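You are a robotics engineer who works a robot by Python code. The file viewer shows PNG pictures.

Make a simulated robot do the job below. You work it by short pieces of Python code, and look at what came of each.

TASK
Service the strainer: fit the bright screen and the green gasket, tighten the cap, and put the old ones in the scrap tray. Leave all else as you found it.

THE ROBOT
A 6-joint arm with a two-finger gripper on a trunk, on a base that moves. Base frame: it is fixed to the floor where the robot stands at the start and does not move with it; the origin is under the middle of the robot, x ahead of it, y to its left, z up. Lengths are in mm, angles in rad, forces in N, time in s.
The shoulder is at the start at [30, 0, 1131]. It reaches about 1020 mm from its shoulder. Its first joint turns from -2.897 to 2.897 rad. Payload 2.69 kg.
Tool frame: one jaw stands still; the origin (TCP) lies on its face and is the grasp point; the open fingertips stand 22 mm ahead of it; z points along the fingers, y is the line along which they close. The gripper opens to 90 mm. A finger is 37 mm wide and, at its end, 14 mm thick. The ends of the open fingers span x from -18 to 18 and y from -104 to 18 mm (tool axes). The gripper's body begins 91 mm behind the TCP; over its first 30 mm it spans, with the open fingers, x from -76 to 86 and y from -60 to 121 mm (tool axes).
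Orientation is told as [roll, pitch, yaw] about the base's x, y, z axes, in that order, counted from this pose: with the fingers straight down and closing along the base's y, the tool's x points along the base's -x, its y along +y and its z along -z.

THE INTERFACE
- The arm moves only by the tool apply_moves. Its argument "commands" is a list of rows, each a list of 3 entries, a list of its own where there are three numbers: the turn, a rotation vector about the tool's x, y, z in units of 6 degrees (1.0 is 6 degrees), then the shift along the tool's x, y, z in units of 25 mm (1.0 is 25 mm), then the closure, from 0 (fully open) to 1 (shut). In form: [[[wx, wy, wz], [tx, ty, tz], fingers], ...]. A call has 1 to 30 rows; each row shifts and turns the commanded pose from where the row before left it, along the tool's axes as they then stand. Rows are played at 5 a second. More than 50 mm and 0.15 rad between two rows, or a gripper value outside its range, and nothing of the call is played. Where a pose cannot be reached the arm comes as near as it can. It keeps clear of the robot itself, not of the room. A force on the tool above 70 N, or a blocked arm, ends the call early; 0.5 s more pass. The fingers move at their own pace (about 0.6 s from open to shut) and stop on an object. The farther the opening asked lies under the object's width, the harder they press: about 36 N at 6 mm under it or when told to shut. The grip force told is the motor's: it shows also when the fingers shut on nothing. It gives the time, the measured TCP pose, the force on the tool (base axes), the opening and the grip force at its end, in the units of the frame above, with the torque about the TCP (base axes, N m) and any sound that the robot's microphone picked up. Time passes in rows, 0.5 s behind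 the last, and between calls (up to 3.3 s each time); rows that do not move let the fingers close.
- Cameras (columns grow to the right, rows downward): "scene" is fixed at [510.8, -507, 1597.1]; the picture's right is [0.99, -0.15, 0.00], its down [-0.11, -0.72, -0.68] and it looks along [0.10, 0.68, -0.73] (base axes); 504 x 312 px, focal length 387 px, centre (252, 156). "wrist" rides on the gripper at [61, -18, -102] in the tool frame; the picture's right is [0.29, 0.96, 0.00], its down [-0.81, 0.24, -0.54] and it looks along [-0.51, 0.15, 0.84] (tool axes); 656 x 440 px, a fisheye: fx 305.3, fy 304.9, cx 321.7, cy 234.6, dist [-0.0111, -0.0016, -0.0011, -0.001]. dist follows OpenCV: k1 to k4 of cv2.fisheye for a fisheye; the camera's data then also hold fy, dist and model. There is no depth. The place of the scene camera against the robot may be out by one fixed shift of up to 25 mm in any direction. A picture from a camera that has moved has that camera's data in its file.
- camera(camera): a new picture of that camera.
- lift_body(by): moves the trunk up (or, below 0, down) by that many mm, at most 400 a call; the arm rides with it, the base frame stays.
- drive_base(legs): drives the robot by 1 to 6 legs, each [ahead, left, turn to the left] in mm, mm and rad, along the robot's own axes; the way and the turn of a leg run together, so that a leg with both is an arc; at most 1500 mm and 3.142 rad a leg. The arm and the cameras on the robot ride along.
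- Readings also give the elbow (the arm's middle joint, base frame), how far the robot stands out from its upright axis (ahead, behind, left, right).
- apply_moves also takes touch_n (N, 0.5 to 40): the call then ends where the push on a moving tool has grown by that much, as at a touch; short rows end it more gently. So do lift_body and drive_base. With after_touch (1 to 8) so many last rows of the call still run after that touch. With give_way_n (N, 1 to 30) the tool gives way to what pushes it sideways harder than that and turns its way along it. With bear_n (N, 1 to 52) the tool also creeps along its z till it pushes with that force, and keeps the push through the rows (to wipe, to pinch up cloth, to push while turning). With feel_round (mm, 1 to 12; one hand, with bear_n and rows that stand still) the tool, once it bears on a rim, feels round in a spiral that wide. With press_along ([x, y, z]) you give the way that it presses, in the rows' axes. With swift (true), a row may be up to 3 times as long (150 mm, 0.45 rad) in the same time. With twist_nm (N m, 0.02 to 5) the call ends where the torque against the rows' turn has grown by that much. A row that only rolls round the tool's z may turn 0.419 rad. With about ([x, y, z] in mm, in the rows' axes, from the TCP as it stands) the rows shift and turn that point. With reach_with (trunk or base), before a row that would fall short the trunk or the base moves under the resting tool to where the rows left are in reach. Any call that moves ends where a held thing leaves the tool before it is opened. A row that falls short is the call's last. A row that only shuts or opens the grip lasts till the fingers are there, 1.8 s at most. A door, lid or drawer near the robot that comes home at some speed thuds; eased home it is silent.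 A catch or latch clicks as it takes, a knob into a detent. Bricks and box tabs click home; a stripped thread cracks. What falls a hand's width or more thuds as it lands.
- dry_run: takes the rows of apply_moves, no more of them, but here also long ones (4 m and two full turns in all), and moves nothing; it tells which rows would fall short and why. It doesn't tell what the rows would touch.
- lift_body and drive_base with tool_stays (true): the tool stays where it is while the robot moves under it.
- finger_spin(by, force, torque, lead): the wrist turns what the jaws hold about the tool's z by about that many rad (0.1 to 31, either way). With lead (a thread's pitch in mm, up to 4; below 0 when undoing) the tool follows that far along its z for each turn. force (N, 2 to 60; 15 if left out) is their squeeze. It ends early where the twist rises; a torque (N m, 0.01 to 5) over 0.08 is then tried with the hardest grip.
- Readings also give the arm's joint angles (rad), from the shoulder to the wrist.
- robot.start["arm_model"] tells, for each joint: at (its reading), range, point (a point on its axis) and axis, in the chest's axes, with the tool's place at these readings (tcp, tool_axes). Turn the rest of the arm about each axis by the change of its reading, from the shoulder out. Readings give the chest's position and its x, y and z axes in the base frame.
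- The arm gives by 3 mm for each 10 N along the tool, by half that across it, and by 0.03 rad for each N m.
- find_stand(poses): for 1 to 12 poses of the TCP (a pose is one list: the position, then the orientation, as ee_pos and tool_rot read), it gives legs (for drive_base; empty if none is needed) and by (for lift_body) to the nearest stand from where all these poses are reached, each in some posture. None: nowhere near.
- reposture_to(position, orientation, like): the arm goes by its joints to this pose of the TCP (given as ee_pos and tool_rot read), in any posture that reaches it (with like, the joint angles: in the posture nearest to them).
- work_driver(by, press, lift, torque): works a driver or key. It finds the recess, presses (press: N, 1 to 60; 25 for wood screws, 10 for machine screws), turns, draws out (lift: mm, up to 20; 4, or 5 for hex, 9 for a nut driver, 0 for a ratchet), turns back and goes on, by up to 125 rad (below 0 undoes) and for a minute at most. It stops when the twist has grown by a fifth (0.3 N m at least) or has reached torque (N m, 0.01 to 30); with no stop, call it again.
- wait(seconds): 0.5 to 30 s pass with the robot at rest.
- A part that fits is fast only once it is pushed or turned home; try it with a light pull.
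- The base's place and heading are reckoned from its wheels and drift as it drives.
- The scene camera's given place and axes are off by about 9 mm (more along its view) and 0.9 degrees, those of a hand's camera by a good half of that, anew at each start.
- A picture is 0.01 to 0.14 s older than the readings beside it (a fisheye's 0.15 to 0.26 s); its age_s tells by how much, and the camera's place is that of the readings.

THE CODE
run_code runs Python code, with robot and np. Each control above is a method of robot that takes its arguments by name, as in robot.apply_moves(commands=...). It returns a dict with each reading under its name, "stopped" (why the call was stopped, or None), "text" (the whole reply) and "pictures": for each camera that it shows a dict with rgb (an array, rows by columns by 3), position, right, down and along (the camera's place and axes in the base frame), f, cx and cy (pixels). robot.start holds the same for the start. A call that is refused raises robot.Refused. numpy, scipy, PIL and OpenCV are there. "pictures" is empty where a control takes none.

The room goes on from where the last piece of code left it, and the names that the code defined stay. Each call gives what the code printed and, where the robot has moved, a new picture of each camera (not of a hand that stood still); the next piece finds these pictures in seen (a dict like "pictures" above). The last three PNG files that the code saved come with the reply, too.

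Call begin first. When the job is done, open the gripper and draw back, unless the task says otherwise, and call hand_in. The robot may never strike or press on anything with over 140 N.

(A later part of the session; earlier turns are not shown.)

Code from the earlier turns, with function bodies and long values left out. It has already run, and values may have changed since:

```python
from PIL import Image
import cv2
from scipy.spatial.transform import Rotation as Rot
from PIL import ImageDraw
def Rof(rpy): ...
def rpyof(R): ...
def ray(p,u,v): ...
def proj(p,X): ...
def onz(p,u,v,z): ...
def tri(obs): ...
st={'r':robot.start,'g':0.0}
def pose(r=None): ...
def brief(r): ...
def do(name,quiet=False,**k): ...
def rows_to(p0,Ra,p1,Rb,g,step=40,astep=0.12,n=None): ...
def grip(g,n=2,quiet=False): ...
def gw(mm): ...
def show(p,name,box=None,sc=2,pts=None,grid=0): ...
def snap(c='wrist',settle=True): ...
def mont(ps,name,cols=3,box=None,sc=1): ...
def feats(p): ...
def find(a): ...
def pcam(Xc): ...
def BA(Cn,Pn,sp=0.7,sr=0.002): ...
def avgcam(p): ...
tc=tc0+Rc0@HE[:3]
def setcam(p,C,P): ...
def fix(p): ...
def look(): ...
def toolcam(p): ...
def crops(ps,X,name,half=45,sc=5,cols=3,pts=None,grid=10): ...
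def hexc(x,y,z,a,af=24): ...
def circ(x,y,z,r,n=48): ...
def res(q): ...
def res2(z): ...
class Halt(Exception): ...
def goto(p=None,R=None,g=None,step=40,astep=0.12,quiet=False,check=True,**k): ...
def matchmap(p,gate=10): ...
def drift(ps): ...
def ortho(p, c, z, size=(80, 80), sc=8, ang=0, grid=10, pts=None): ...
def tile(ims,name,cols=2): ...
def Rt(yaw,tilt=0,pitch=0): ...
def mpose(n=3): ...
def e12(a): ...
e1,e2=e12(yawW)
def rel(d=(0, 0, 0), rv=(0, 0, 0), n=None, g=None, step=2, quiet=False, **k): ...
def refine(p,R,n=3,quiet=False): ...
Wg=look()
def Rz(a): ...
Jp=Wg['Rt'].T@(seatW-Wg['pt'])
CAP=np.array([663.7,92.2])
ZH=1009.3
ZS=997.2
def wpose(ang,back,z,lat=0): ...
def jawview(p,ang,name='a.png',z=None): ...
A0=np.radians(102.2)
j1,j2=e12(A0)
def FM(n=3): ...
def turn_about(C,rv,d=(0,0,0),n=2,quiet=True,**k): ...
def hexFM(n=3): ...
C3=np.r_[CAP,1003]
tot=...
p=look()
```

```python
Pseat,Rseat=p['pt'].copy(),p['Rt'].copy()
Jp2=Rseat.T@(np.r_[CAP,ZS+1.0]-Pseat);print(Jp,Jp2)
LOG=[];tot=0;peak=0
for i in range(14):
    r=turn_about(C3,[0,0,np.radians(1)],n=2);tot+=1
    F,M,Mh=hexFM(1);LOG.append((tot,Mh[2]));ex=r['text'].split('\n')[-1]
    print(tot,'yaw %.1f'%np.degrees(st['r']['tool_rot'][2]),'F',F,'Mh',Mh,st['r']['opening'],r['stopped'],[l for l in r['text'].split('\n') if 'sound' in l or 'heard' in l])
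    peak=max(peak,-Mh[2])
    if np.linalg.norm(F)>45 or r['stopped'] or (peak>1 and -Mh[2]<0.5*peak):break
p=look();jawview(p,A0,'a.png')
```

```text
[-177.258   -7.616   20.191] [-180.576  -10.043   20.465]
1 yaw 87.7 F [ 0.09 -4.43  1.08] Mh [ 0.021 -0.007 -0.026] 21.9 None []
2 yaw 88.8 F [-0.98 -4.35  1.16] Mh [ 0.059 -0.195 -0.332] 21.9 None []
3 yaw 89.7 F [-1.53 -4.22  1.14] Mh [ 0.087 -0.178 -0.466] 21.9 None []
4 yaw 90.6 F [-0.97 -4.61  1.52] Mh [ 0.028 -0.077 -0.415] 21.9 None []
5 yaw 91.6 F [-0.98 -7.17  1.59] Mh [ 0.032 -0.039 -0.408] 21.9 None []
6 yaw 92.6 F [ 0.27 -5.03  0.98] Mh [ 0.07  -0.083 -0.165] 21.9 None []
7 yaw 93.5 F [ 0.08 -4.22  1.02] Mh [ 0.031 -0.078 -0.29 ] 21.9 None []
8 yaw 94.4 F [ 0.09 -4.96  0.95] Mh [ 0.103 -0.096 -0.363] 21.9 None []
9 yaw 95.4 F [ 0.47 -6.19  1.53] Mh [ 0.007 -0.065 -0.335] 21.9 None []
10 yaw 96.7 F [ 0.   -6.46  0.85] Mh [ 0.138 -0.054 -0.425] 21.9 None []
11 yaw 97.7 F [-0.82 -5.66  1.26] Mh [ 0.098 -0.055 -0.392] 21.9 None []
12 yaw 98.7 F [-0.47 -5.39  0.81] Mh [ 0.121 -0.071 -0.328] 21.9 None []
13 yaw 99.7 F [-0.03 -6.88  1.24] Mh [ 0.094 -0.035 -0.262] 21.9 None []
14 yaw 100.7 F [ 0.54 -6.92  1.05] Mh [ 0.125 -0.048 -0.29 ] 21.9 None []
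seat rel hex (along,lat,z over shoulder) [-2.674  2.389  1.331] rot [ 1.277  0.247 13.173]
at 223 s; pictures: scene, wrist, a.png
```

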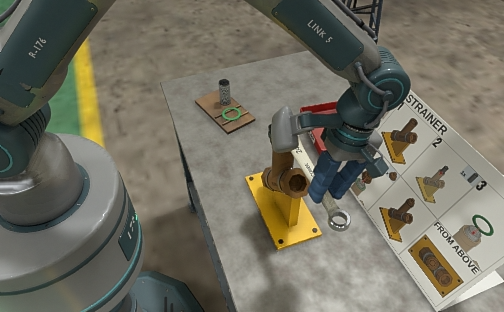

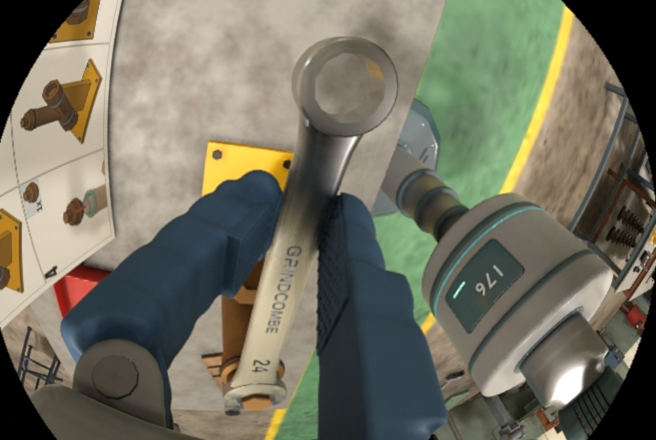

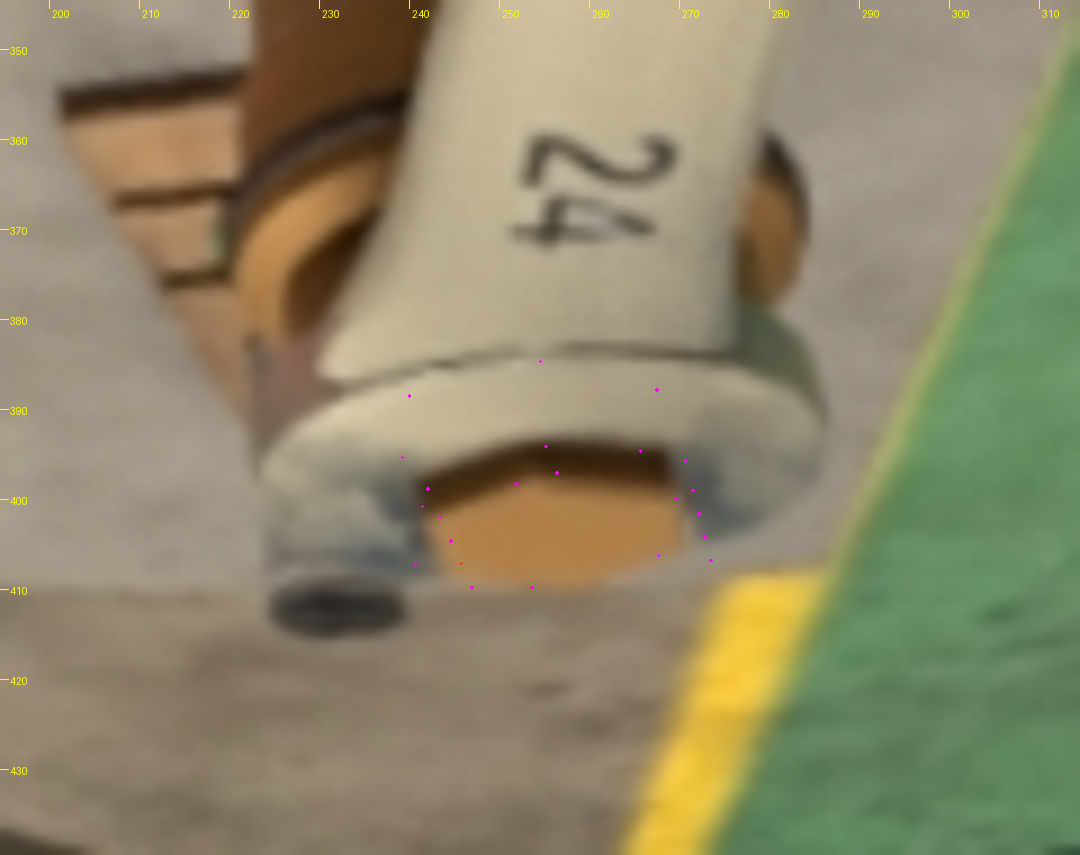

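```python
for i in range(8):
    r=turn_about(C3,[0,0,np.radians(5)],n=4);tot+=5
    F,M,Mh=hexFM(2);LOG.append((tot,Mh[2]))
    print(tot,'yaw %.1f'%np.degrees(st['r']['tool_rot'][2]),'F',F,'Mh',Mh,st['r']['opening'],r['stopped'],st['r']['joint angles'][-1])
    if np.linalg.norm(F)>25 or r['stopped'] or 'out of reach' in r['text']:break
p=look();jawview(p,A0+np.radians(tot),'a.png')
```

```text
19 yaw 105.7 F [ 0.935 -4.29   0.82 ] Mh [ 0.106 -0.02  -0.159] 21.9 None -1.88
24 yaw 110.7 F [ 1.725 -5.935  1.16 ] Mh [ 0.055  0.001 -0.156] 21.9 None -1.941
29 yaw 116.0 F [ 3.265 -6.335  1.2  ] Mh [ 0.095  0.031 -0.02 ] 21.9 None -2.005
34 yaw 120.7 F [ 3.565 -7.435  1.245] Mh [ 0.022  0.061 -0.125] 21.9 None -2.07
39 yaw 126.1 F [ 1.375 -4.06   1.28 ] Mh [ 0.031 -0.001 -0.123] 21.9 None -2.131
44 yaw 131.0 F [ 2.46  -4.435  1.83 ] Mh [-0.054 -0.061 -0.107] 21.9 None -2.192
49 yaw 135.7 F [ 3.52  -3.695  1.685] Mh [ 0.028  0.022 -0.096] 21.9 None -2.255
54 yaw 141.2 F [ 3.22  -3.4    1.355] Mh [-0.08   0.177 -0.09 ] 21.9 None -2.32
seat rel hex (along,lat,z over shoulder) [-1.853  1.903  1.431] rot [ 1.327 -0.011 -0.353]
at 241 s; pictures: scene, wrist, a.png
```

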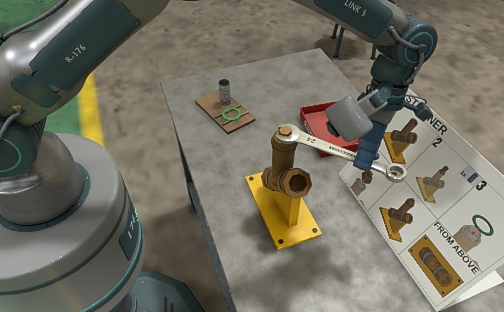

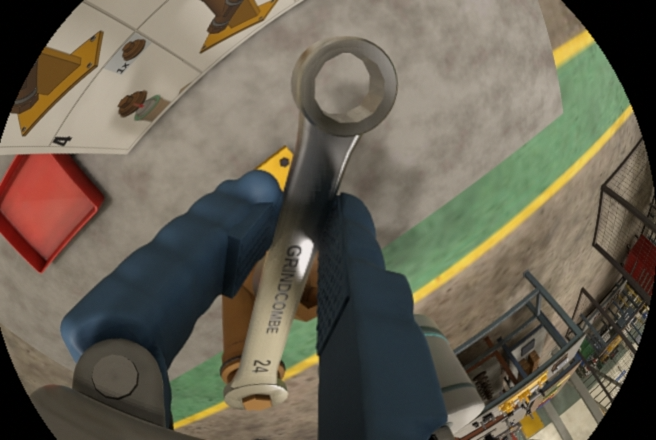

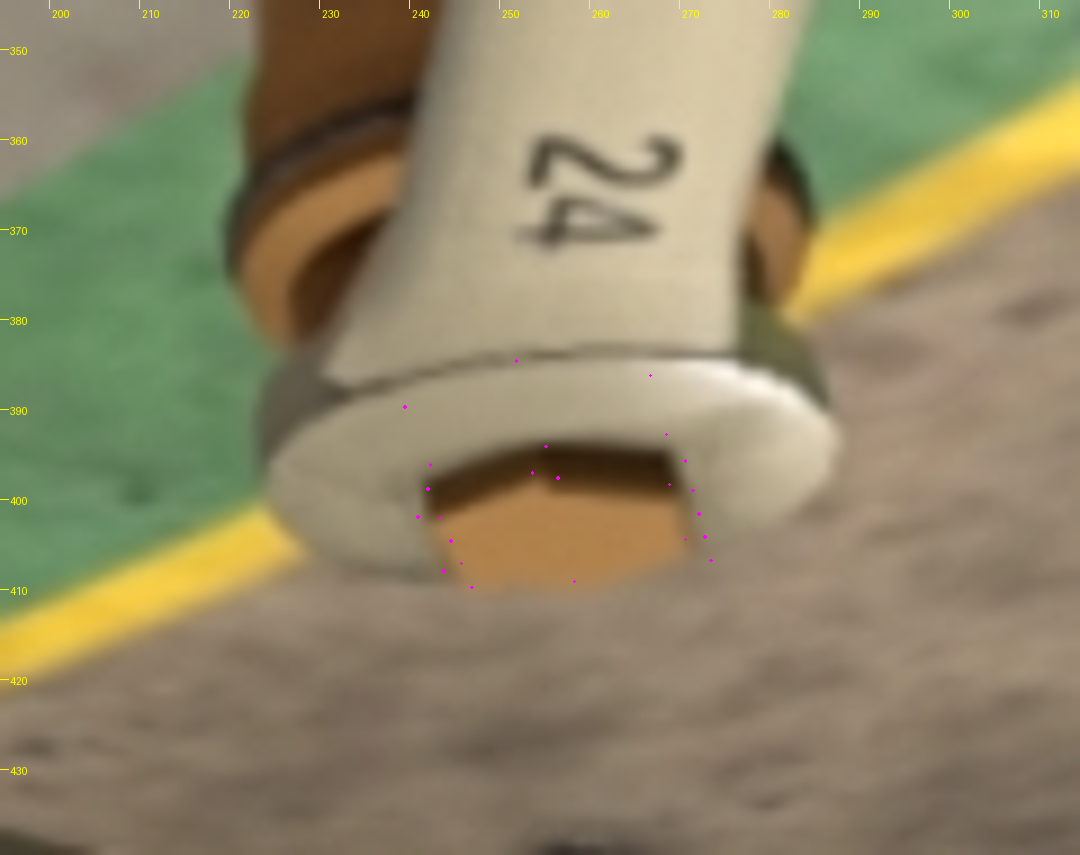

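```python
k1,k2=e12(A0+np.radians(tot))
r=rel(-38*k1+[0,0,0.5],step=3,touch_n=12)
print(FM(1))
assert not r['stopped']
rel([0,0,40],step=20,quiet=True)
PW=Wg['pt'].copy();RW=Wg['Rt'].copy()
goto([PW[0],PW[1],1060],RW,quiet=True)
goto(PW+[0,0,25],RW)
r=rel([0,0,-30],step=2,touch_n=3.5)
print(pose()[0]-PW,FM(1))
```

```text
t 244.0 pos [835.5, -38.3, 1022.5] rot [0.257, 0.016, 2.456] F [-0.1, 0.1, -3.3] M [-0.12, -0.11, -0.03] open 21.9 ff 33.9 stop None
    joints allow a turn about the tool's z of: [5.236, -0.524]
(array([-0.2 ,  0.14, -2.92]), array([-0.16, -0.14, -0.01]))
t 250.2 pos [786.7, -260.1, 788.4] rot [0.234, 0.002, 1.93] F [0.3, 0.4, -2.5] M [-0.24, -0.06, 0.0] open 21.9 ff 33.7 stop None
    joints allow a turn about the tool's z of: [5.061, -0.698]
t 253.6 pos [785.8, -261.1, 765.0] rot [0.233, -0.002, 1.933] F [-1.1, -0.5, 0.1] M [-0.29, -0.05, 0.01] open 21.9 ff 33.7 stop stopped in row 14: the force on the tool changed by as much as was asked; the commanded pose now lies on the row's line, as far along as the tool got
    joints allow a turn about the tool's z of: [5.061, -0.698] | stopped in row 14: the force on the tool changed by as much as was asked; the commanded pose now lies on the row's line, as far along as the tool got
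[0.517 0.881 1.854] (array([-0.08, -0.19, -0.05]), array([-0.17, -0.01, -0.06]))
at 254 s; pictures: scene, wrist
```

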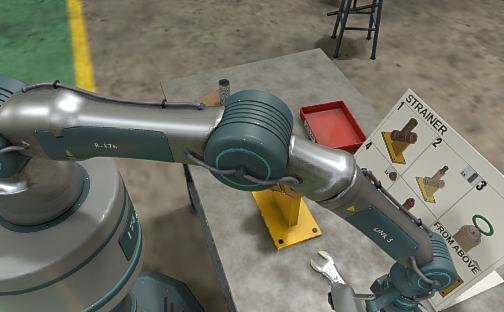

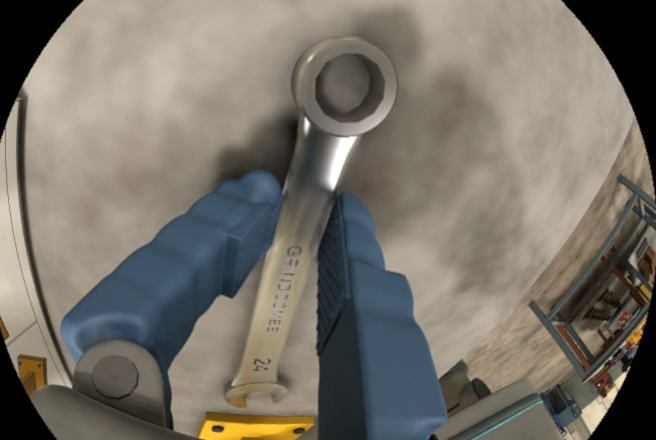

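```python
rel([0,0,0.6],n=3,g=gw(27),quiet=True)
rel(2*e2+[0,0,1],n=2,quiet=True)
rel([0,0,40],step=8,quiet=True)
Wput=look()
goto([740,-220,1100],Rt(1.6),g=0,quiet=True)
goto([640,120,1120],Rt(0),quiet=True)
RSV=Rof([0,-0.75,-np.pi/2])
def campose(camP,R): return np.array(camP,float)-R@tc
PSV=campose([*(CAP+[10,215]),1020],RSV);print(PSV)
goto(PSV+[0,0,130],RSV,quiet=True)
r=goto(PSV,RSV);print(r['joint angles'])
SV0=look()
def side(p,c,size=(90,90),sc=10,grid=10):
    n=np.r_[(c[:2]-p['position'][:2]),0];n/=np.linalg.norm(n);a1=np.cross(n,[0,0,1])
    W,H=int(size[0]*sc),int(size[1]*sc)
    A,B=np.meshgrid((np.arange(W)+.5)/sc-size[0]/2,size[1]/2-(np.arange(H)+.5)/sc)
    X=c+A[...,None]*a1+B[...,None]*np.array([0,0,1.])
    uv=proj(p,X.reshape(-1,3)).reshape(H,W,2).astype(np.float32)
    im=Image.fromarray(cv2.remap(p['rgb'],uv[...,0],uv[...,1],cv2.INTER_CUBIC));d=ImageDraw.Draw(im)
    for g in range(-int(size[0]/2//grid)*grid,int(size[0]/2)+1,grid):
        x=(g+size[0]/2)*sc;d.text((x+2,2),str(g),fill=(255,255,0))
        for h in range(-int(size[1]/2//grid)*grid,int(size[1]/2)+1,grid):
            y=(size[1]/2-h)*sc;d.line([(x-2,y),(x+2,y)],fill=(0,255,255));d.line([(x,y-2),(x,y+2)],fill=(0,255,255))
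            if g==0:d.text((2,y-10),str(int(c[2]+h)),fill=(255,255,0))
    return im
side(SV0,np.r_[CAP,980]).save('a.png')
```

```text
[695.017 184.042 989.24 ]
t 268.7 pos [693.6, 184.2, 989.5] rot [-0.001, -0.751, -1.573] F [0.7, -0.6, 0.1] M [0.03, -0.02, 0.02] open 90.1 ff 0.0 stop None
    joints allow a turn about the tool's z of: [0.524, -5.411]
[-0.586, 0.876, 0.0, 1.497, -0.63, 1.3, 2.501]
at 269 s; pictures: scene, wrist, a.png
```

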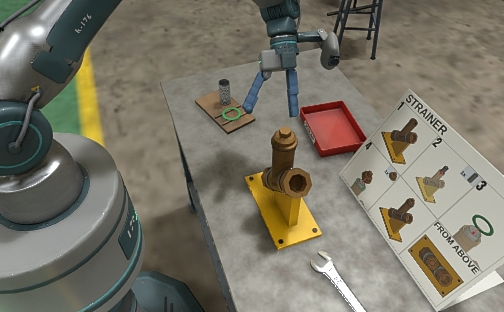

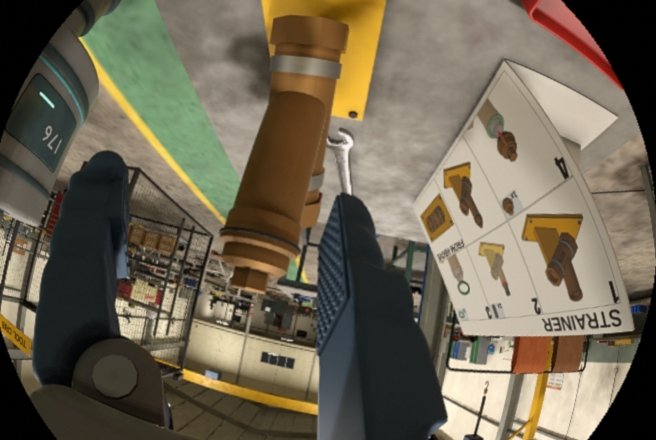

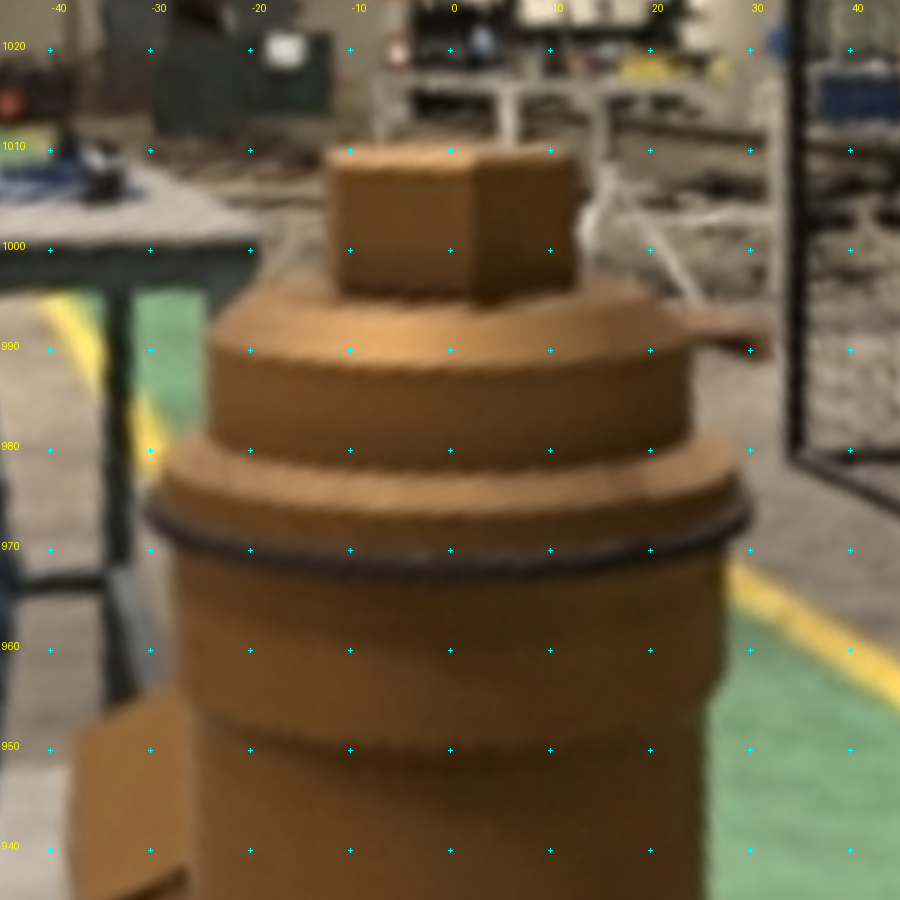

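```python
ZS=996.0
def cpose(yaw,dz=0,clear=0,tilt=12,c=None):
    c=CAP if c is None else c
    R=Rt(yaw,tilt);a1,a2=e12(yaw)
    return np.r_[c,1019.0+dz]+a2*(9.8+clear),R
goto(PSV+[0,0,110],RSV,quiet=True)
y0=np.radians(-143.6)
P,R=cpose(y0,45,3);goto(P,R,g=gw(40),quiet=True)
P,R=cpose(y0,18,3);r=goto(P,R,g=gw(34),step=10);print(r['joint angles'])
p=look()
tile([ortho(p,CAP,ZH,(70,70),10,y0,pts=hexc(*CAP,ZH,y0))],'a.png',1)
def arc_rows(p0,Ra,C,ang,dz,g,n):
    rows=[];R=Ra.copy();pp=p0.copy()
    for i in range(1,n+1):
        Q=Rz(ang*i/n);pn=C+Q@(p0-C)+[0,0,dz*i/n];Rn=Q@Ra
        rows.append([list(map(float,Rot.from_matrix(R.T@Rn).as_rotvec()/np.radians(6))),list(map(float,R.T@(pn-pp)/25)),float(g)]);R=Rn;pp=pn
    return rows
print(robot.dry_run(commands=arc_rows(*pose(),C3,np.radians(300),0,0.6,30))['text'])
```

```text
t 273.8 pos [672.0, 81.8, 1034.6] rot [0.211, 0.004, -2.5] F [-0.1, 1.0, -0.1] M [0.0, -0.03, 0.0] open 33.8 ff 0.1 stop None
    joints allow a turn about the tool's z of: [0.0, -5.934]
[-0.255, 0.443, 0.0, 1.991, -0.326, 0.648, 3.009]
every row is in reach
at 274 s; pictures: scene, wrist, a.png
```

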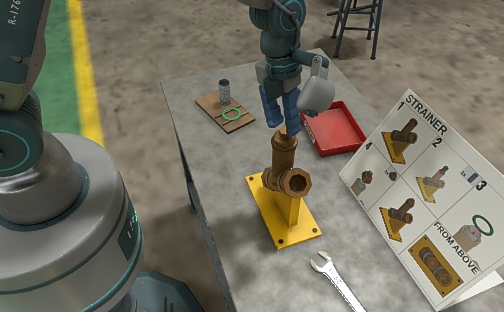

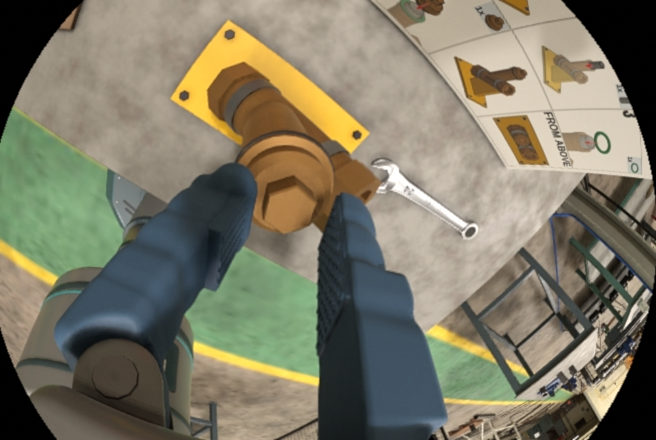

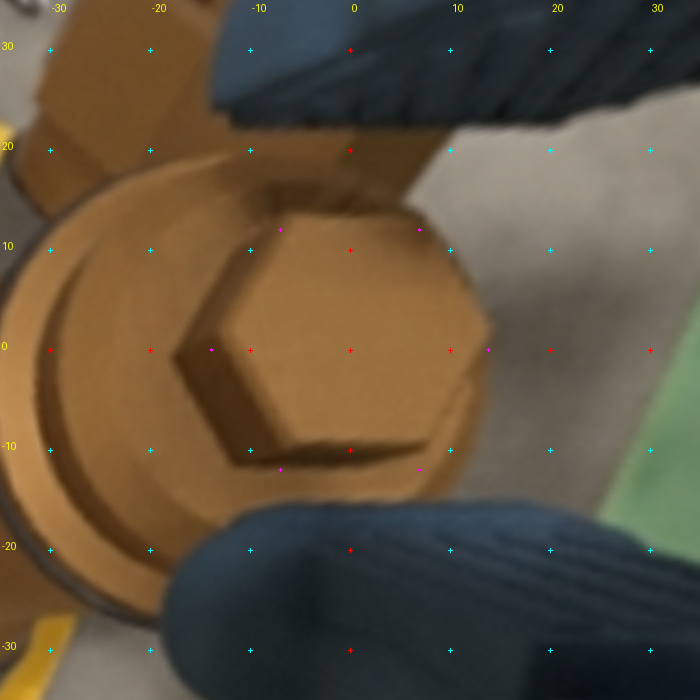

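```python
def hexfit(p,c,z,ang,af=23.4,dz=False):
    g=cv2.GaussianBlur(p['rgb'].astype(np.float32).mean(2),(0,0),0.7)
    from scipy.ndimage import map_coordinates
    from scipy.optimize import minimize
    def score(q):
        H=hexc(q[0],q[1],z,q[2]/14,af);tot=0
        s_=np.linspace(0.12,0.88,8)[:,None]
        A=np.concatenate([H[i]+(H[(i+1)%6]-H[i])*s_ for i in range(6)])
        N=np.repeat([(H[i]+H[(i+1)%6])/2-H.mean(0) for i in range(6)],8,0)/af*2
        a=proj(p,A+0.45*N);b=proj(p,A-0.45*N)
        d=(map_coordinates(g,[b[:,1],b[:,0]],order=1)-map_coordinates(g,[a[:,1],a[:,0]],order=1)).reshape(6,8)
        return -np.sqrt(np.abs(d.mean(1))+1).sum()
    c0=sorted(((score((c[0]+dx,c[1]+dy,ang*14+da)),(c[0]+dx,c[1]+dy,ang*14+da)) for dx in np.arange(-4,4.1,1) for dy in np.arange(-4,4.1,1) for da in (-1.2,0,1.2)))[:3]
    b=min((minimize(score,q,method='Nelder-Mead',options=dict(xatol=0.02,fatol=1e-3,initial_simplex=np.vstack([q,q+0.5*np.eye(3)]))) for _,q in c0),key=lambda s:s.fun)
    return b.x[:2],b.x[2]/14
print(hexfit(p,CAP,ZH,y0))
y0=np.radians(-83.6)
P,R=cpose(y0,18,3);r=goto(P,R,g=gw(34),step=10,quiet=True);print(r['joint angles'])
p=look();c,a=hexfit(p,CAP,ZH,y0);print(c,np.degrees(a))
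ortho(p,CAP,ZH,(70,70),10,y0,pts=hexc(*c,ZH,a,23.4)).save('a.png')
def visrel(p,P,R,**k):
    # move from the pose of picture p (the present one) to P,R
    return rel(P-p['pt'],Rot.from_matrix(R@p['Rt'].T).as_rotvec(),**k)
P,R=cpose(a,3.5,2.5,c=c)
r=visrel(p,P,R,step=2,touch_n=5)
p=look();c2,a2=hexfit(p,c,ZH,a);print(c2,np.degrees(a2),p['pt']-P)
ortho(p,CAP,ZH,(70,70),10,y0,pts=hexc(*c2,ZH,a2,23.4)).save('b.png')
```

```text
(array([664.144,  89.751]), np.float64(-2.389977318746425))
[-0.195, 0.401, 0.0, 2.053, -0.042, 0.478, 1.688]
[665.219  90.495] -82.35488274226657
t 279.3 pos [676.9, 92.7, 1022.6] rot [0.213, -0.005, -1.438] F [0.2, 0.1, -0.7] M [0.02, 0.02, -0.01] open 33.8 ff 0.1 stop None
    joints allow a turn about the tool's z of: [1.222, -4.538]
[664.263  90.58 ] -81.47541347479066 [-1.012  0.696 -0.491]
at 280 s; pictures: scene, wrist, a.png, b.png
```

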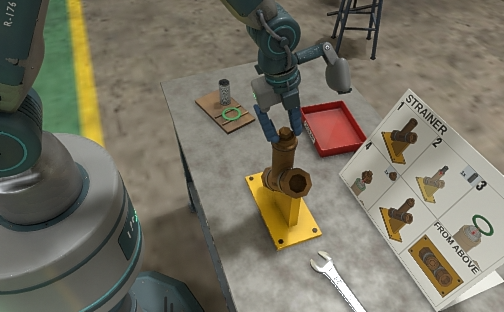

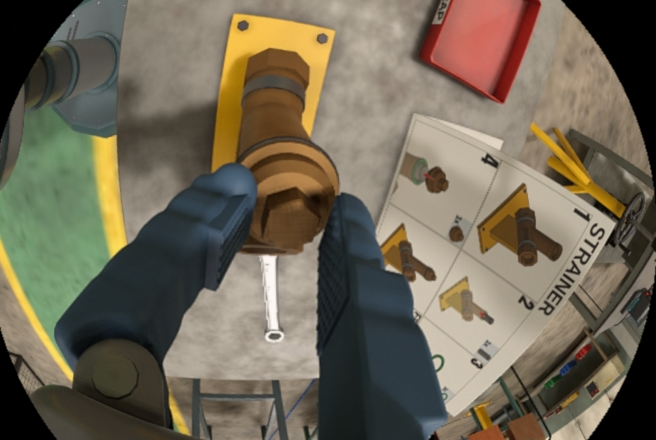

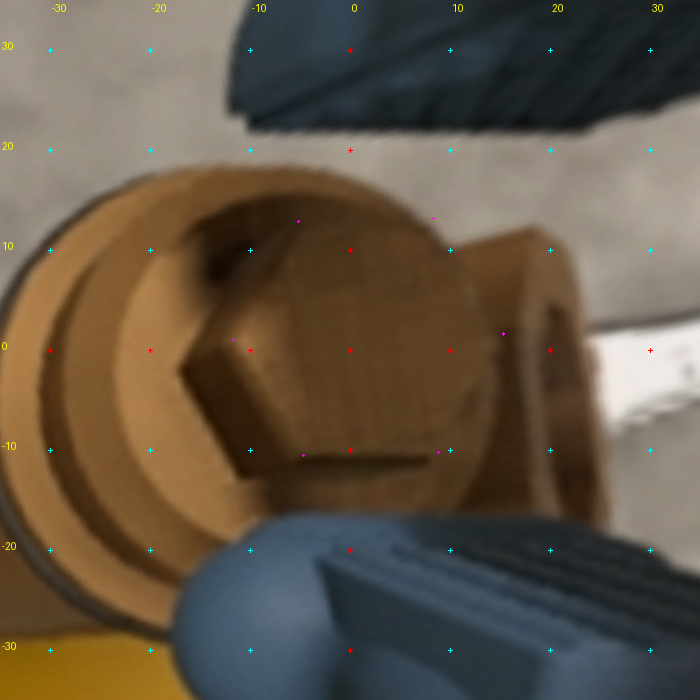

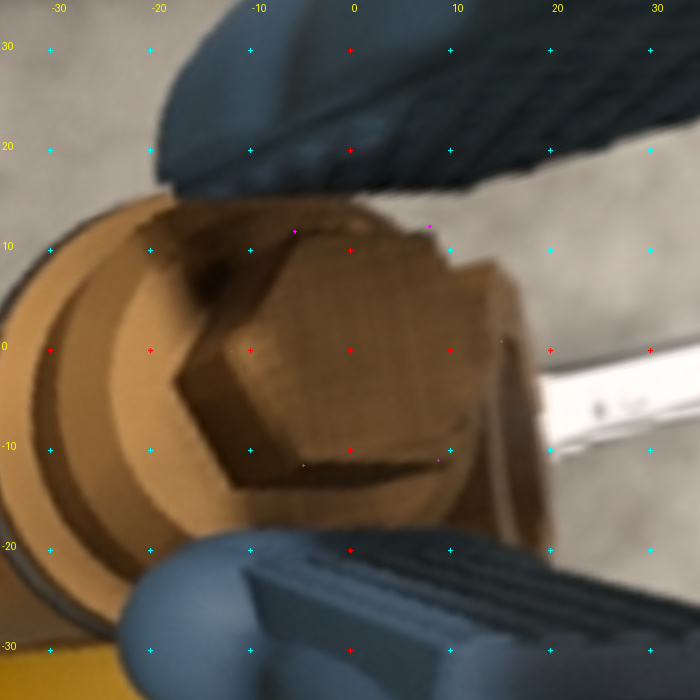

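```python
CAP=np.array([664.3,91.0]);C3=np.r_[CAP,1003]
P,R=cpose(np.radians(-82.5),0.3,0.2,c=c2)
visrel(p,P,R,n=3,g=gw(30),quiet=True)
grip(gw(24),2,quiet=True);grip(1,3)
def capFM(n=1):
    F,M=FM(n);p0,R=pose();return F,M+np.cross((p0-C3)/1000,F)
print(capFM(2))
capang=54.0
def spin(deg,pitch,**k):
    global capang
    p0,Ra=pose();y_0=st['r']['tool_rot'][2]
    r=do('apply_moves',quiet=True,commands=arc_rows(p0,Ra,C3,np.radians(deg),pitch*deg/360,st['g'],int(np.ceil(abs(deg)/7.5))),**k)
    dy=(st['r']['tool_rot'][2]-y_0+np.pi)%(2*np.pi)-np.pi;capang+=np.degrees(dy)
    F,M=capFM()
    print('cap %.0f'%capang,'yaw %.1f'%np.degrees(st['r']['tool_rot'][2]),'z',st['r']['ee_pos'][2],'F',F,'M',M,'open',st['r']['opening'],r['stopped'],[l for l in r['text'].split('\n') if any(w in l for w in('sound','heard','out of reach','click','microph'))])
    return r,F,M
for i in range(6):
    r,F,M=spin(40,2.0)
    if r['stopped'] or np.linalg.norm(F)>25:break
```

```text
t 282.6 pos [672.9, 91.2, 1019.9] rot [0.208, 0.0, -1.445] F [-5.2, -0.6, 1.9] M [0.05, -0.04, -0.06] open 23.9 ff 35.8 stop None
    mean force: [-3.59, -0.94, 1.51] | joints allow a turn about the tool's z of: [1.396, -4.538]
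(array([-4.405, -0.765,  1.58 ]), array([ 0.103, -0.088, -0.011]))
cap 94 yaw -42.6 z 1019.3 F [-4.37 -0.2   2.42] M [-0.141  0.162  0.007] open 23.8 None []
cap 134 yaw -2.8 z 1019.8 F [-5.05  3.    2.04] M [-0.239  0.033 -0.053] open 23.8 None []
cap 174 yaw 37.0 z 1021.0 F [-4.93  3.57  4.97] M [-0.012 -0.179 -0.089] open 23.8 None []
cap 214 yaw 77.3 z 1019.9 F [-7.22  6.58  4.7 ] M [ 0.109 -0.214  0.004] open 23.8 None []
cap 254 yaw 117.5 z 1020.7 F [-4.71  6.65  1.87] M [-0.184 -0.076 -0.067] open 23.8 None []
cap 294 yaw 157.4 z 1021.8 F [-2.37  5.3   1.13] M [ 0.13  -0.109 -0.076] open 23.8 None []
at 296 s; pictures: scene, wrist
```

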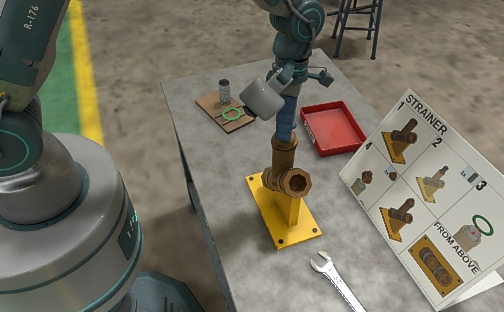

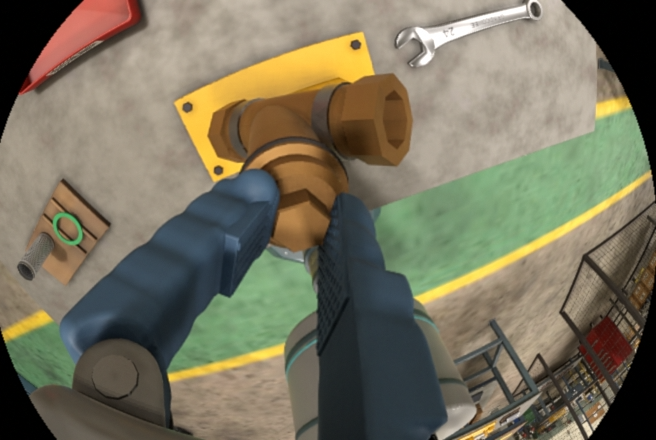

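```python
CAP=np.array([663.7,91.7]);C3=np.r_[CAP,1003]
def pulltest(d=2.5):
    F0,_=capFM();z0=pose()[0][2]
    rel([0,0,d],n=3,quiet=True);F1,_=capFM();z1=pose()[0][2]
    print('pull: F',F0,'->',F1,'dz',z1-z0)
    return F1[2]-F0[2],F1
dF,F=pulltest()
rel([0,0,-2.5],n=2,quiet=True)
def regrip(back,rise):
    # let go, swing back by 'back' degrees, grip again
    p0,Ra=pose();yaw=st['r']['tool_rot'][2];a1,a2=e12(yaw)
    rel([0,0,1.0],n=3,g=gw(31),quiet=True)
    rel(2.5*a2+[0,0,1],n=2,quiet=True)
    rel([0,0,17],n=3,quiet=True)
    yn=yaw+np.radians(back)
    for part in (0.5,1):
        P,R=cpose(yaw+np.radians(back)*part,rise+18,2.5);goto(P,R,astep=0.14,quiet=True)
    p=look();c,a=hexfit(p,CAP,ZH+rise,yn);print('hex',c,'%.1f vs %.1f'%(np.degrees(a),np.degrees(yn)))
    if np.linalg.norm(c-CAP)>2.5:c=CAP
    if abs(a-yn)>np.radians(6):a=yn
    P,R=cpose((a+yn)/2,rise+2.5,2.5,c=(c+CAP)/2);r=visrel(p,P,R,step=3,touch_n=6,quiet=True)
    if r['stopped']:brief(r);raise Halt('touch')
    a1,a2=e12(yn);rel(-2.5*a2+[0,0,-2],n=3,g=gw(28),quiet=True)
    grip(gw(24),1,quiet=True);r=grip(1,3,quiet=True);print('grip',r['opening'],capFM())
regrip(-240,294/360*2)
for i in range(4):
    r,F,M=spin(60,2.0)
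    if r['stopped'] or np.linalg.norm(F)>25:break
dF,F=pulltest()
```

```text
pull: F [-2.73  5.86  1.18] -> [-1.34  6.1  -3.67] dz 0.0
hex [666.337  93.838] -81.3 vs -82.6
grip 23.9 (array([-2.25, -1.06,  0.22]), array([ 0.12 , -0.075,  0.013]))
cap 354 yaw -21.9 z 1022.0 F [-4.58  0.88  1.06] M [-0.028 -0.122 -0.058] open 23.9 None []
cap 413 yaw 37.9 z 1022.3 F [-6.9  -0.31  2.06] M [ 0.041 -0.263 -0.007] open 23.9 None []
cap 473 yaw 97.8 z 1022.2 F [-4.11 -1.5   2.31] M [ 0.028 -0.186 -0.077] open 23.9 None []
cap 533 yaw 157.8 z 1023.1 F [-4.31 -1.41  4.46] M [-0.034 -0.174 -0.057] open 23.9 None []
pull: F [-4.1  -1.65  4.57] -> [-5.59  0.95 -0.52] dz 0.0
at 326 s; pictures: scene, wrist
```

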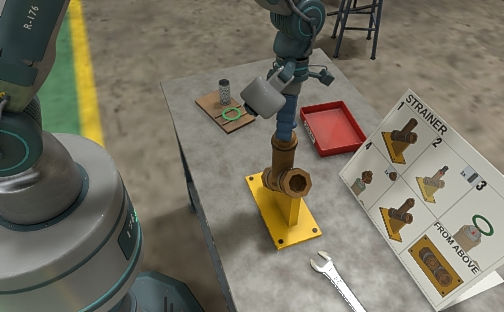

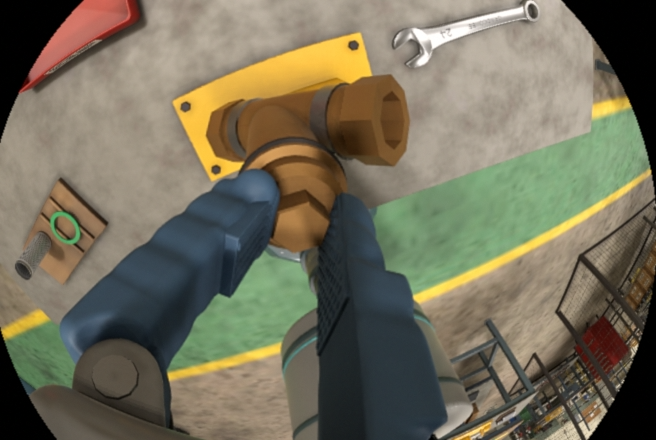

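```python
dF,F=pulltest(3)
p=look();show(p,'a.png',(220,110,380,270),6)
show(snap('scene',False),'b.png',(250,100,320,170),12)
```

```text
pull: F [-5.6   1.56 -0.91] -> [ -4.     1.81 -10.7 ] dz 0.0
at 329 s; pictures: scene, wrist, a.png, b.png
```

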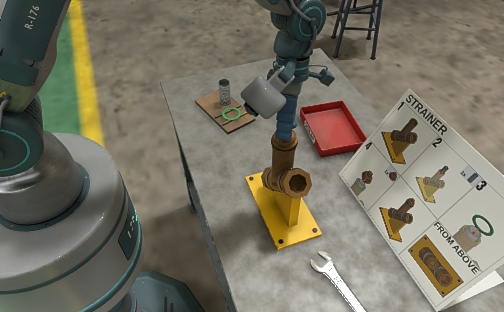

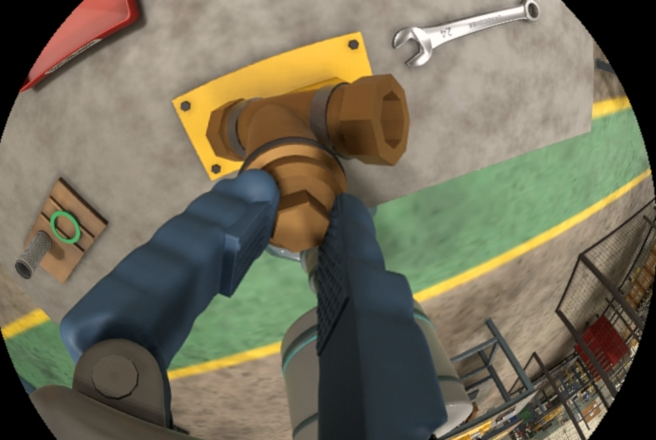

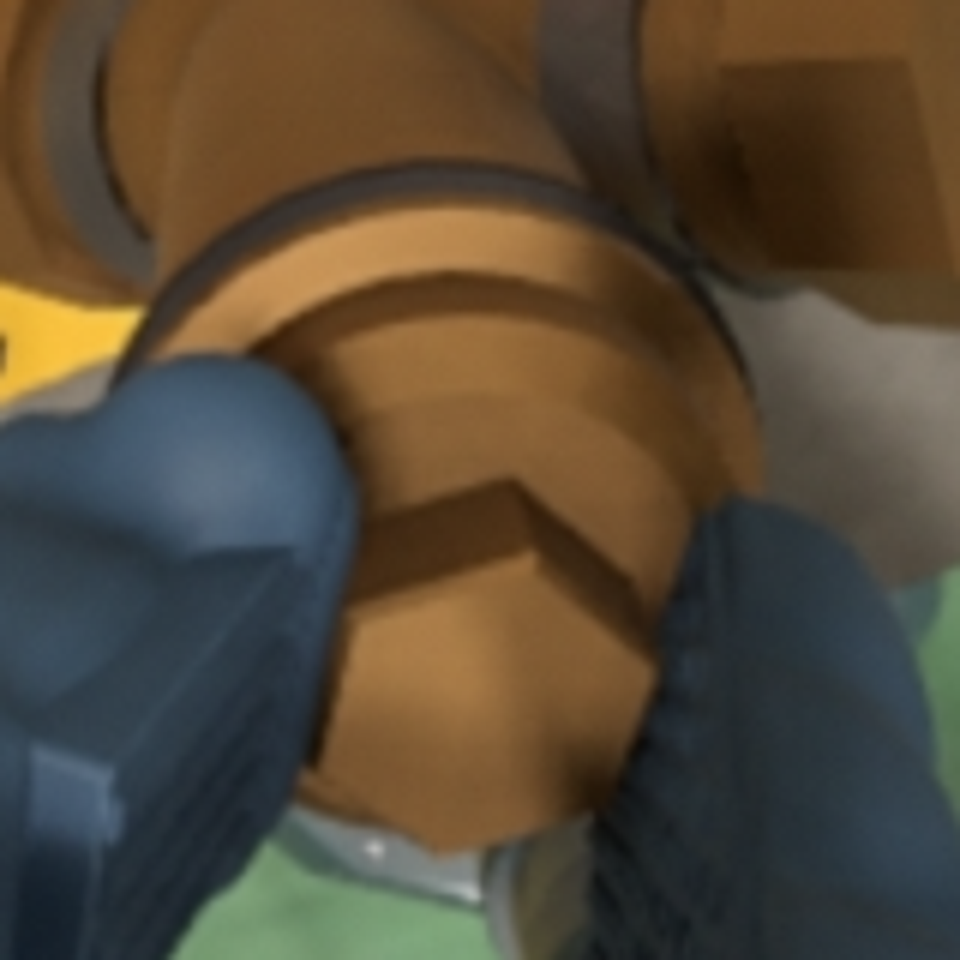

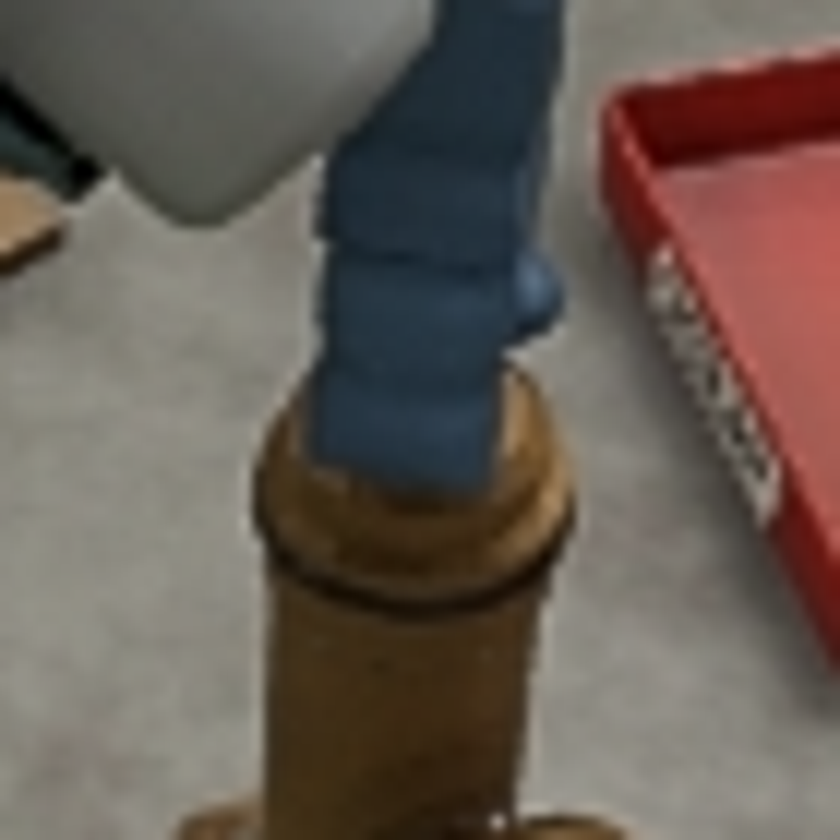

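```python
rel([0,0,-3],n=2,quiet=True)
regrip(-240,3.4)
rel([0,0,2.2],n=2,quiet=True);print(capFM())
for i in range(6):
    r,F,M=spin(40,2.5)
    if r['stopped'] or np.linalg.norm(F)>25:break
dF,F=pulltest(2)
```

```text
hex [664.993  90.62 ] -81.7 vs -82.0
grip 23.7 (array([-1.35, -2.17,  0.49]), array([ 0.035, -0.142, -0.057]))
(array([-2.4 , -1.41, -6.71]), array([ 0.019, -0.039, -0.019]))
cap 573 yaw -42.0 z 1024.1 F [-3.23 -0.16 -4.01] M [-0.02   0.106 -0.042] open 23.7 None []
cap 613 yaw -2.2 z 1023.8 F [-6.1   0.96 -4.25] M [-0.032  0.046 -0.009] open 23.7 None []
cap 653 yaw 38.0 z 1024.4 F [-3.26  1.02 -7.67] M [-0.049 -0.182 -0.041] open 23.7 None []
cap 693 yaw 77.9 z 1024.7 F [-1.93  0.05 -5.67] M [-0.007 -0.159  0.041] open 23.7 None []
cap 733 yaw 118.0 z 1025.1 F [-4.    1.11 -7.89] M [ 0.025 -0.247 -0.06 ] open 23.7 None []
cap 773 yaw 158.2 z 1023.7 F [-7.92  1.76 -6.4 ] M [ 0.106 -0.093  0.057] open 23.7 None []
pull: F [-8.14  2.04 -6.53] -> [ -7.67   2.49 -11.34] dz 0.0
at 360 s; pictures: scene, wrist
```

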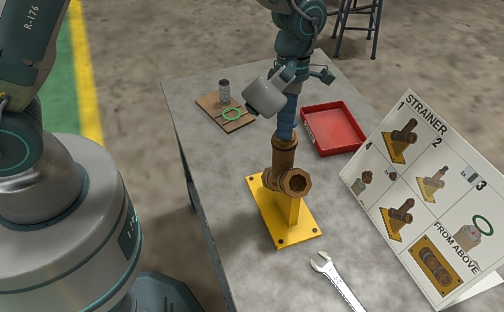

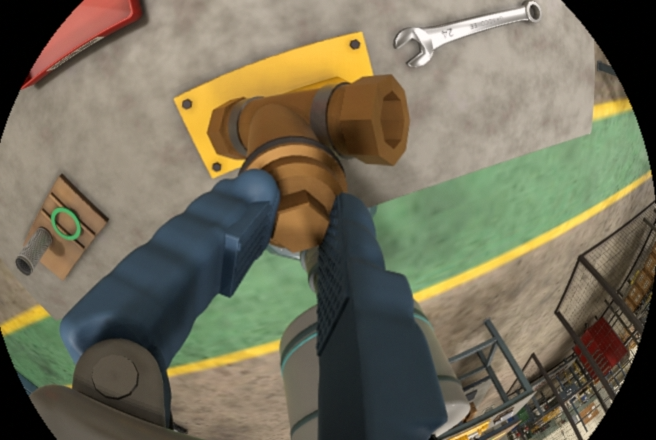

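```python
rel([0,0,-4],n=2,quiet=True)
def letgo():
    yaw=st['r']['tool_rot'][2];a1,a2=e12(yaw)
    rel([0,0,1.0],n=3,g=gw(31),quiet=True)
    rel(2.5*a2+[0,0,1],n=2,quiet=True)
    rel([0,0,25],n=3,quiet=True)
letgo()
def sideview(camz=1000):
    goto(pose()[0]*[1,1,0]+[0,0,1100],quiet=True)
    yaw=st['r']['tool_rot'][2]
    if yaw>0.5: goto([664,100,1100],Rt(0),astep=0.14,quiet=True)
    P=campose([*(CAP+[10,215]),camz],RSV)
    goto(P*[1,1,0]+[0,0,1110],RSV,g=0,astep=0.14,quiet=True)
    goto(P,RSV,quiet=True);p=look()
    goto(P*[1,1,0]+[0,0,1110],RSV,quiet=True)
    return p
SV1=sideview(990)
tile([side(SV0,np.r_[CAP,985],sc=8),side(SV1,np.r_[CAP,985],sc=8)],'a.png')
```

```text
at 378 s; pictures: scene, wrist, a.png
```

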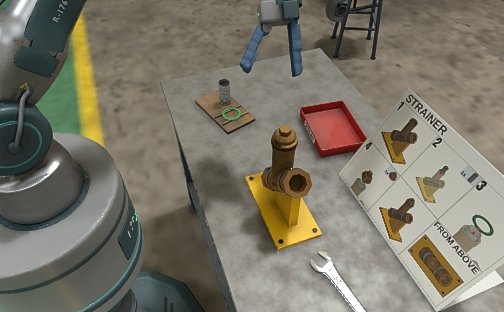

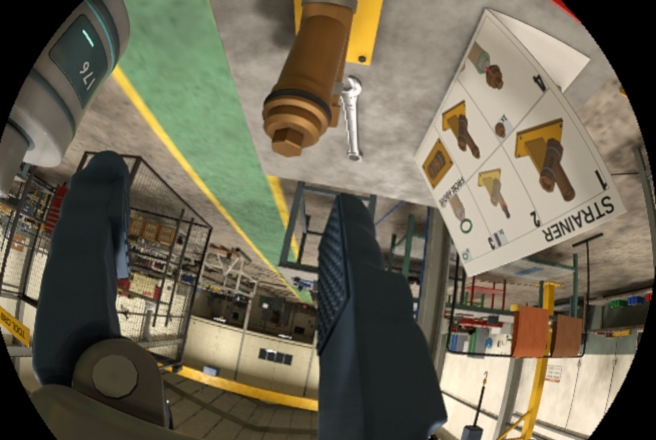

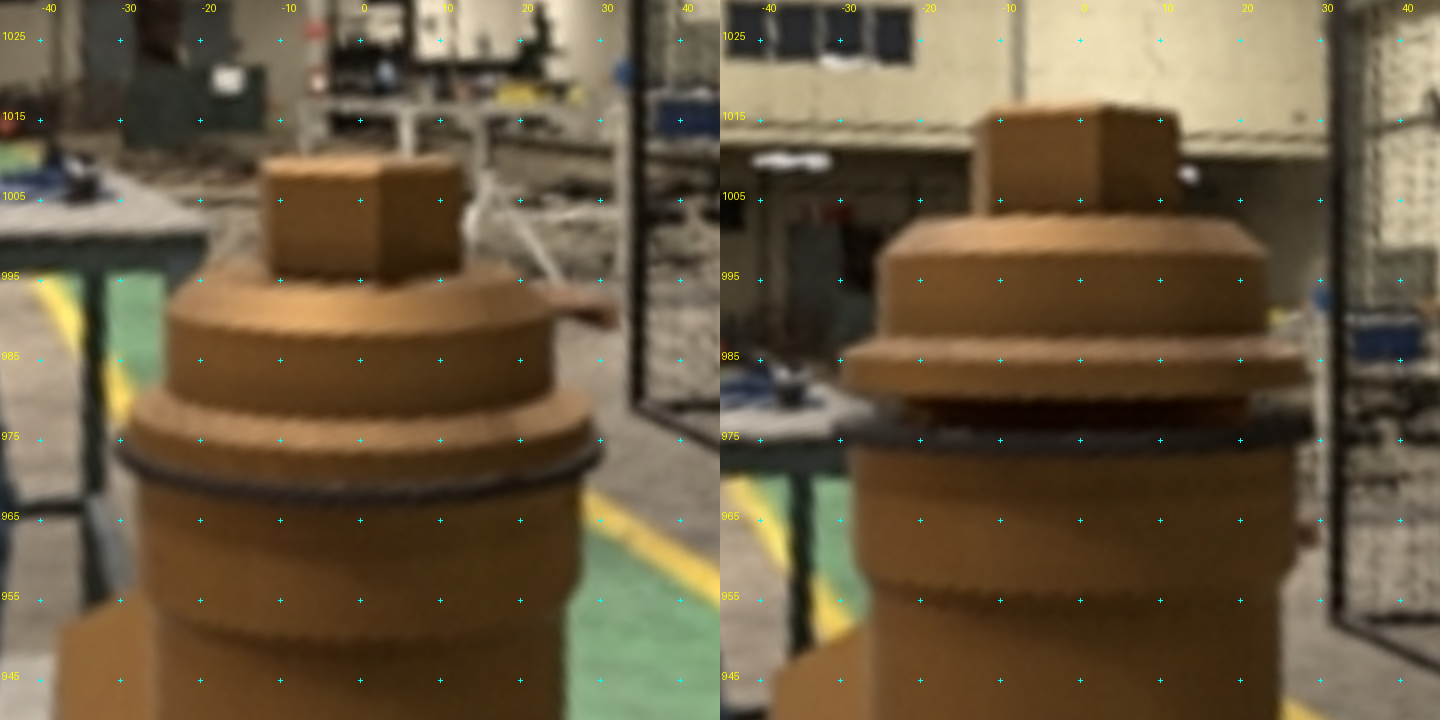

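```python
def takegrip(yn,rise):
    P,R=cpose(yn,rise+18,2.5);goto(P,R,g=gw(31),astep=0.14,quiet=True)
    p=look();c,a=hexfit(p,CAP,ZH+rise,yn);print('hex',c,'%.1f vs %.1f'%(np.degrees(a),np.degrees(yn)))
    if np.linalg.norm(c-CAP)>2.5:c=CAP
    if abs(a-yn)>np.radians(6):a=yn
    P,R=cpose((a+yn)/2,rise+2.5,2.5,c=(c+CAP)/2);r=visrel(p,P,R,step=3,touch_n=6,quiet=True)
    if r['stopped']:brief(r);raise Halt('touch')
    a1,a2=e12(yn);rel(-2.5*a2+[0,0,-2],n=3,g=gw(28),quiet=True)
    grip(gw(24),1,quiet=True);r=grip(1,3,quiet=True);print('grip',r['opening'],capFM())
yn=np.radians(158.2-240)
P,R=cpose(yn,70,2.5);goto(P,R,g=gw(31),quiet=True)
takegrip(yn,4.5)
rel([0,0,2.2],n=2,quiet=True);print(capFM())
for i in range(6):
    r,F,M=spin(40,2.0)
    if r['stopped'] or np.linalg.norm(F)>25:break
dF,F=pulltest(2)
```

```text
hex [661.259  96.122] -76.2 vs -81.8
grip 23.6 (array([-3.07,  1.49,  0.87]), array([ 0.079, -0.125, -0.032]))
(array([-2.64,  1.84, -0.86]), array([ 0.049, -0.1  , -0.049]))
cap 813 yaw -39.1 z 1024.7 F [-2.57 -0.06 -4.17] M [ 0.031  0.108 -0.012] open 23.6 None []
cap 853 yaw 1.0 z 1025.3 F [-4.34 -1.38 -4.86] M [-0.014 -0.119 -0.076] open 23.6 None []
cap 893 yaw 41.1 z 1025.8 F [-4.    4.47 -4.35] M [-0.111  0.036 -0.057] open 23.6 None []
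cap 933 yaw 80.9 z 1025.5 F [-5.84  3.43 -4.12] M [-0.139 -0.291 -0.06 ] open 23.6 None []
cap 974 yaw 121.2 z 1026.6 F [-7.1   2.73 -3.97] M [-0.031 -0.114 -0.041] open 23.6 None []
cap 1013 yaw 161.2 z 1026.6 F [-8.21  1.82 -2.95] M [ 0.054 -0.142 -0.08 ] open 23.6 None []
pull: F [-7.71  1.23 -3.41] -> [-7.68  2.6  -8.72] dz 0.0
at 401 s; pictures: scene, wrist
```

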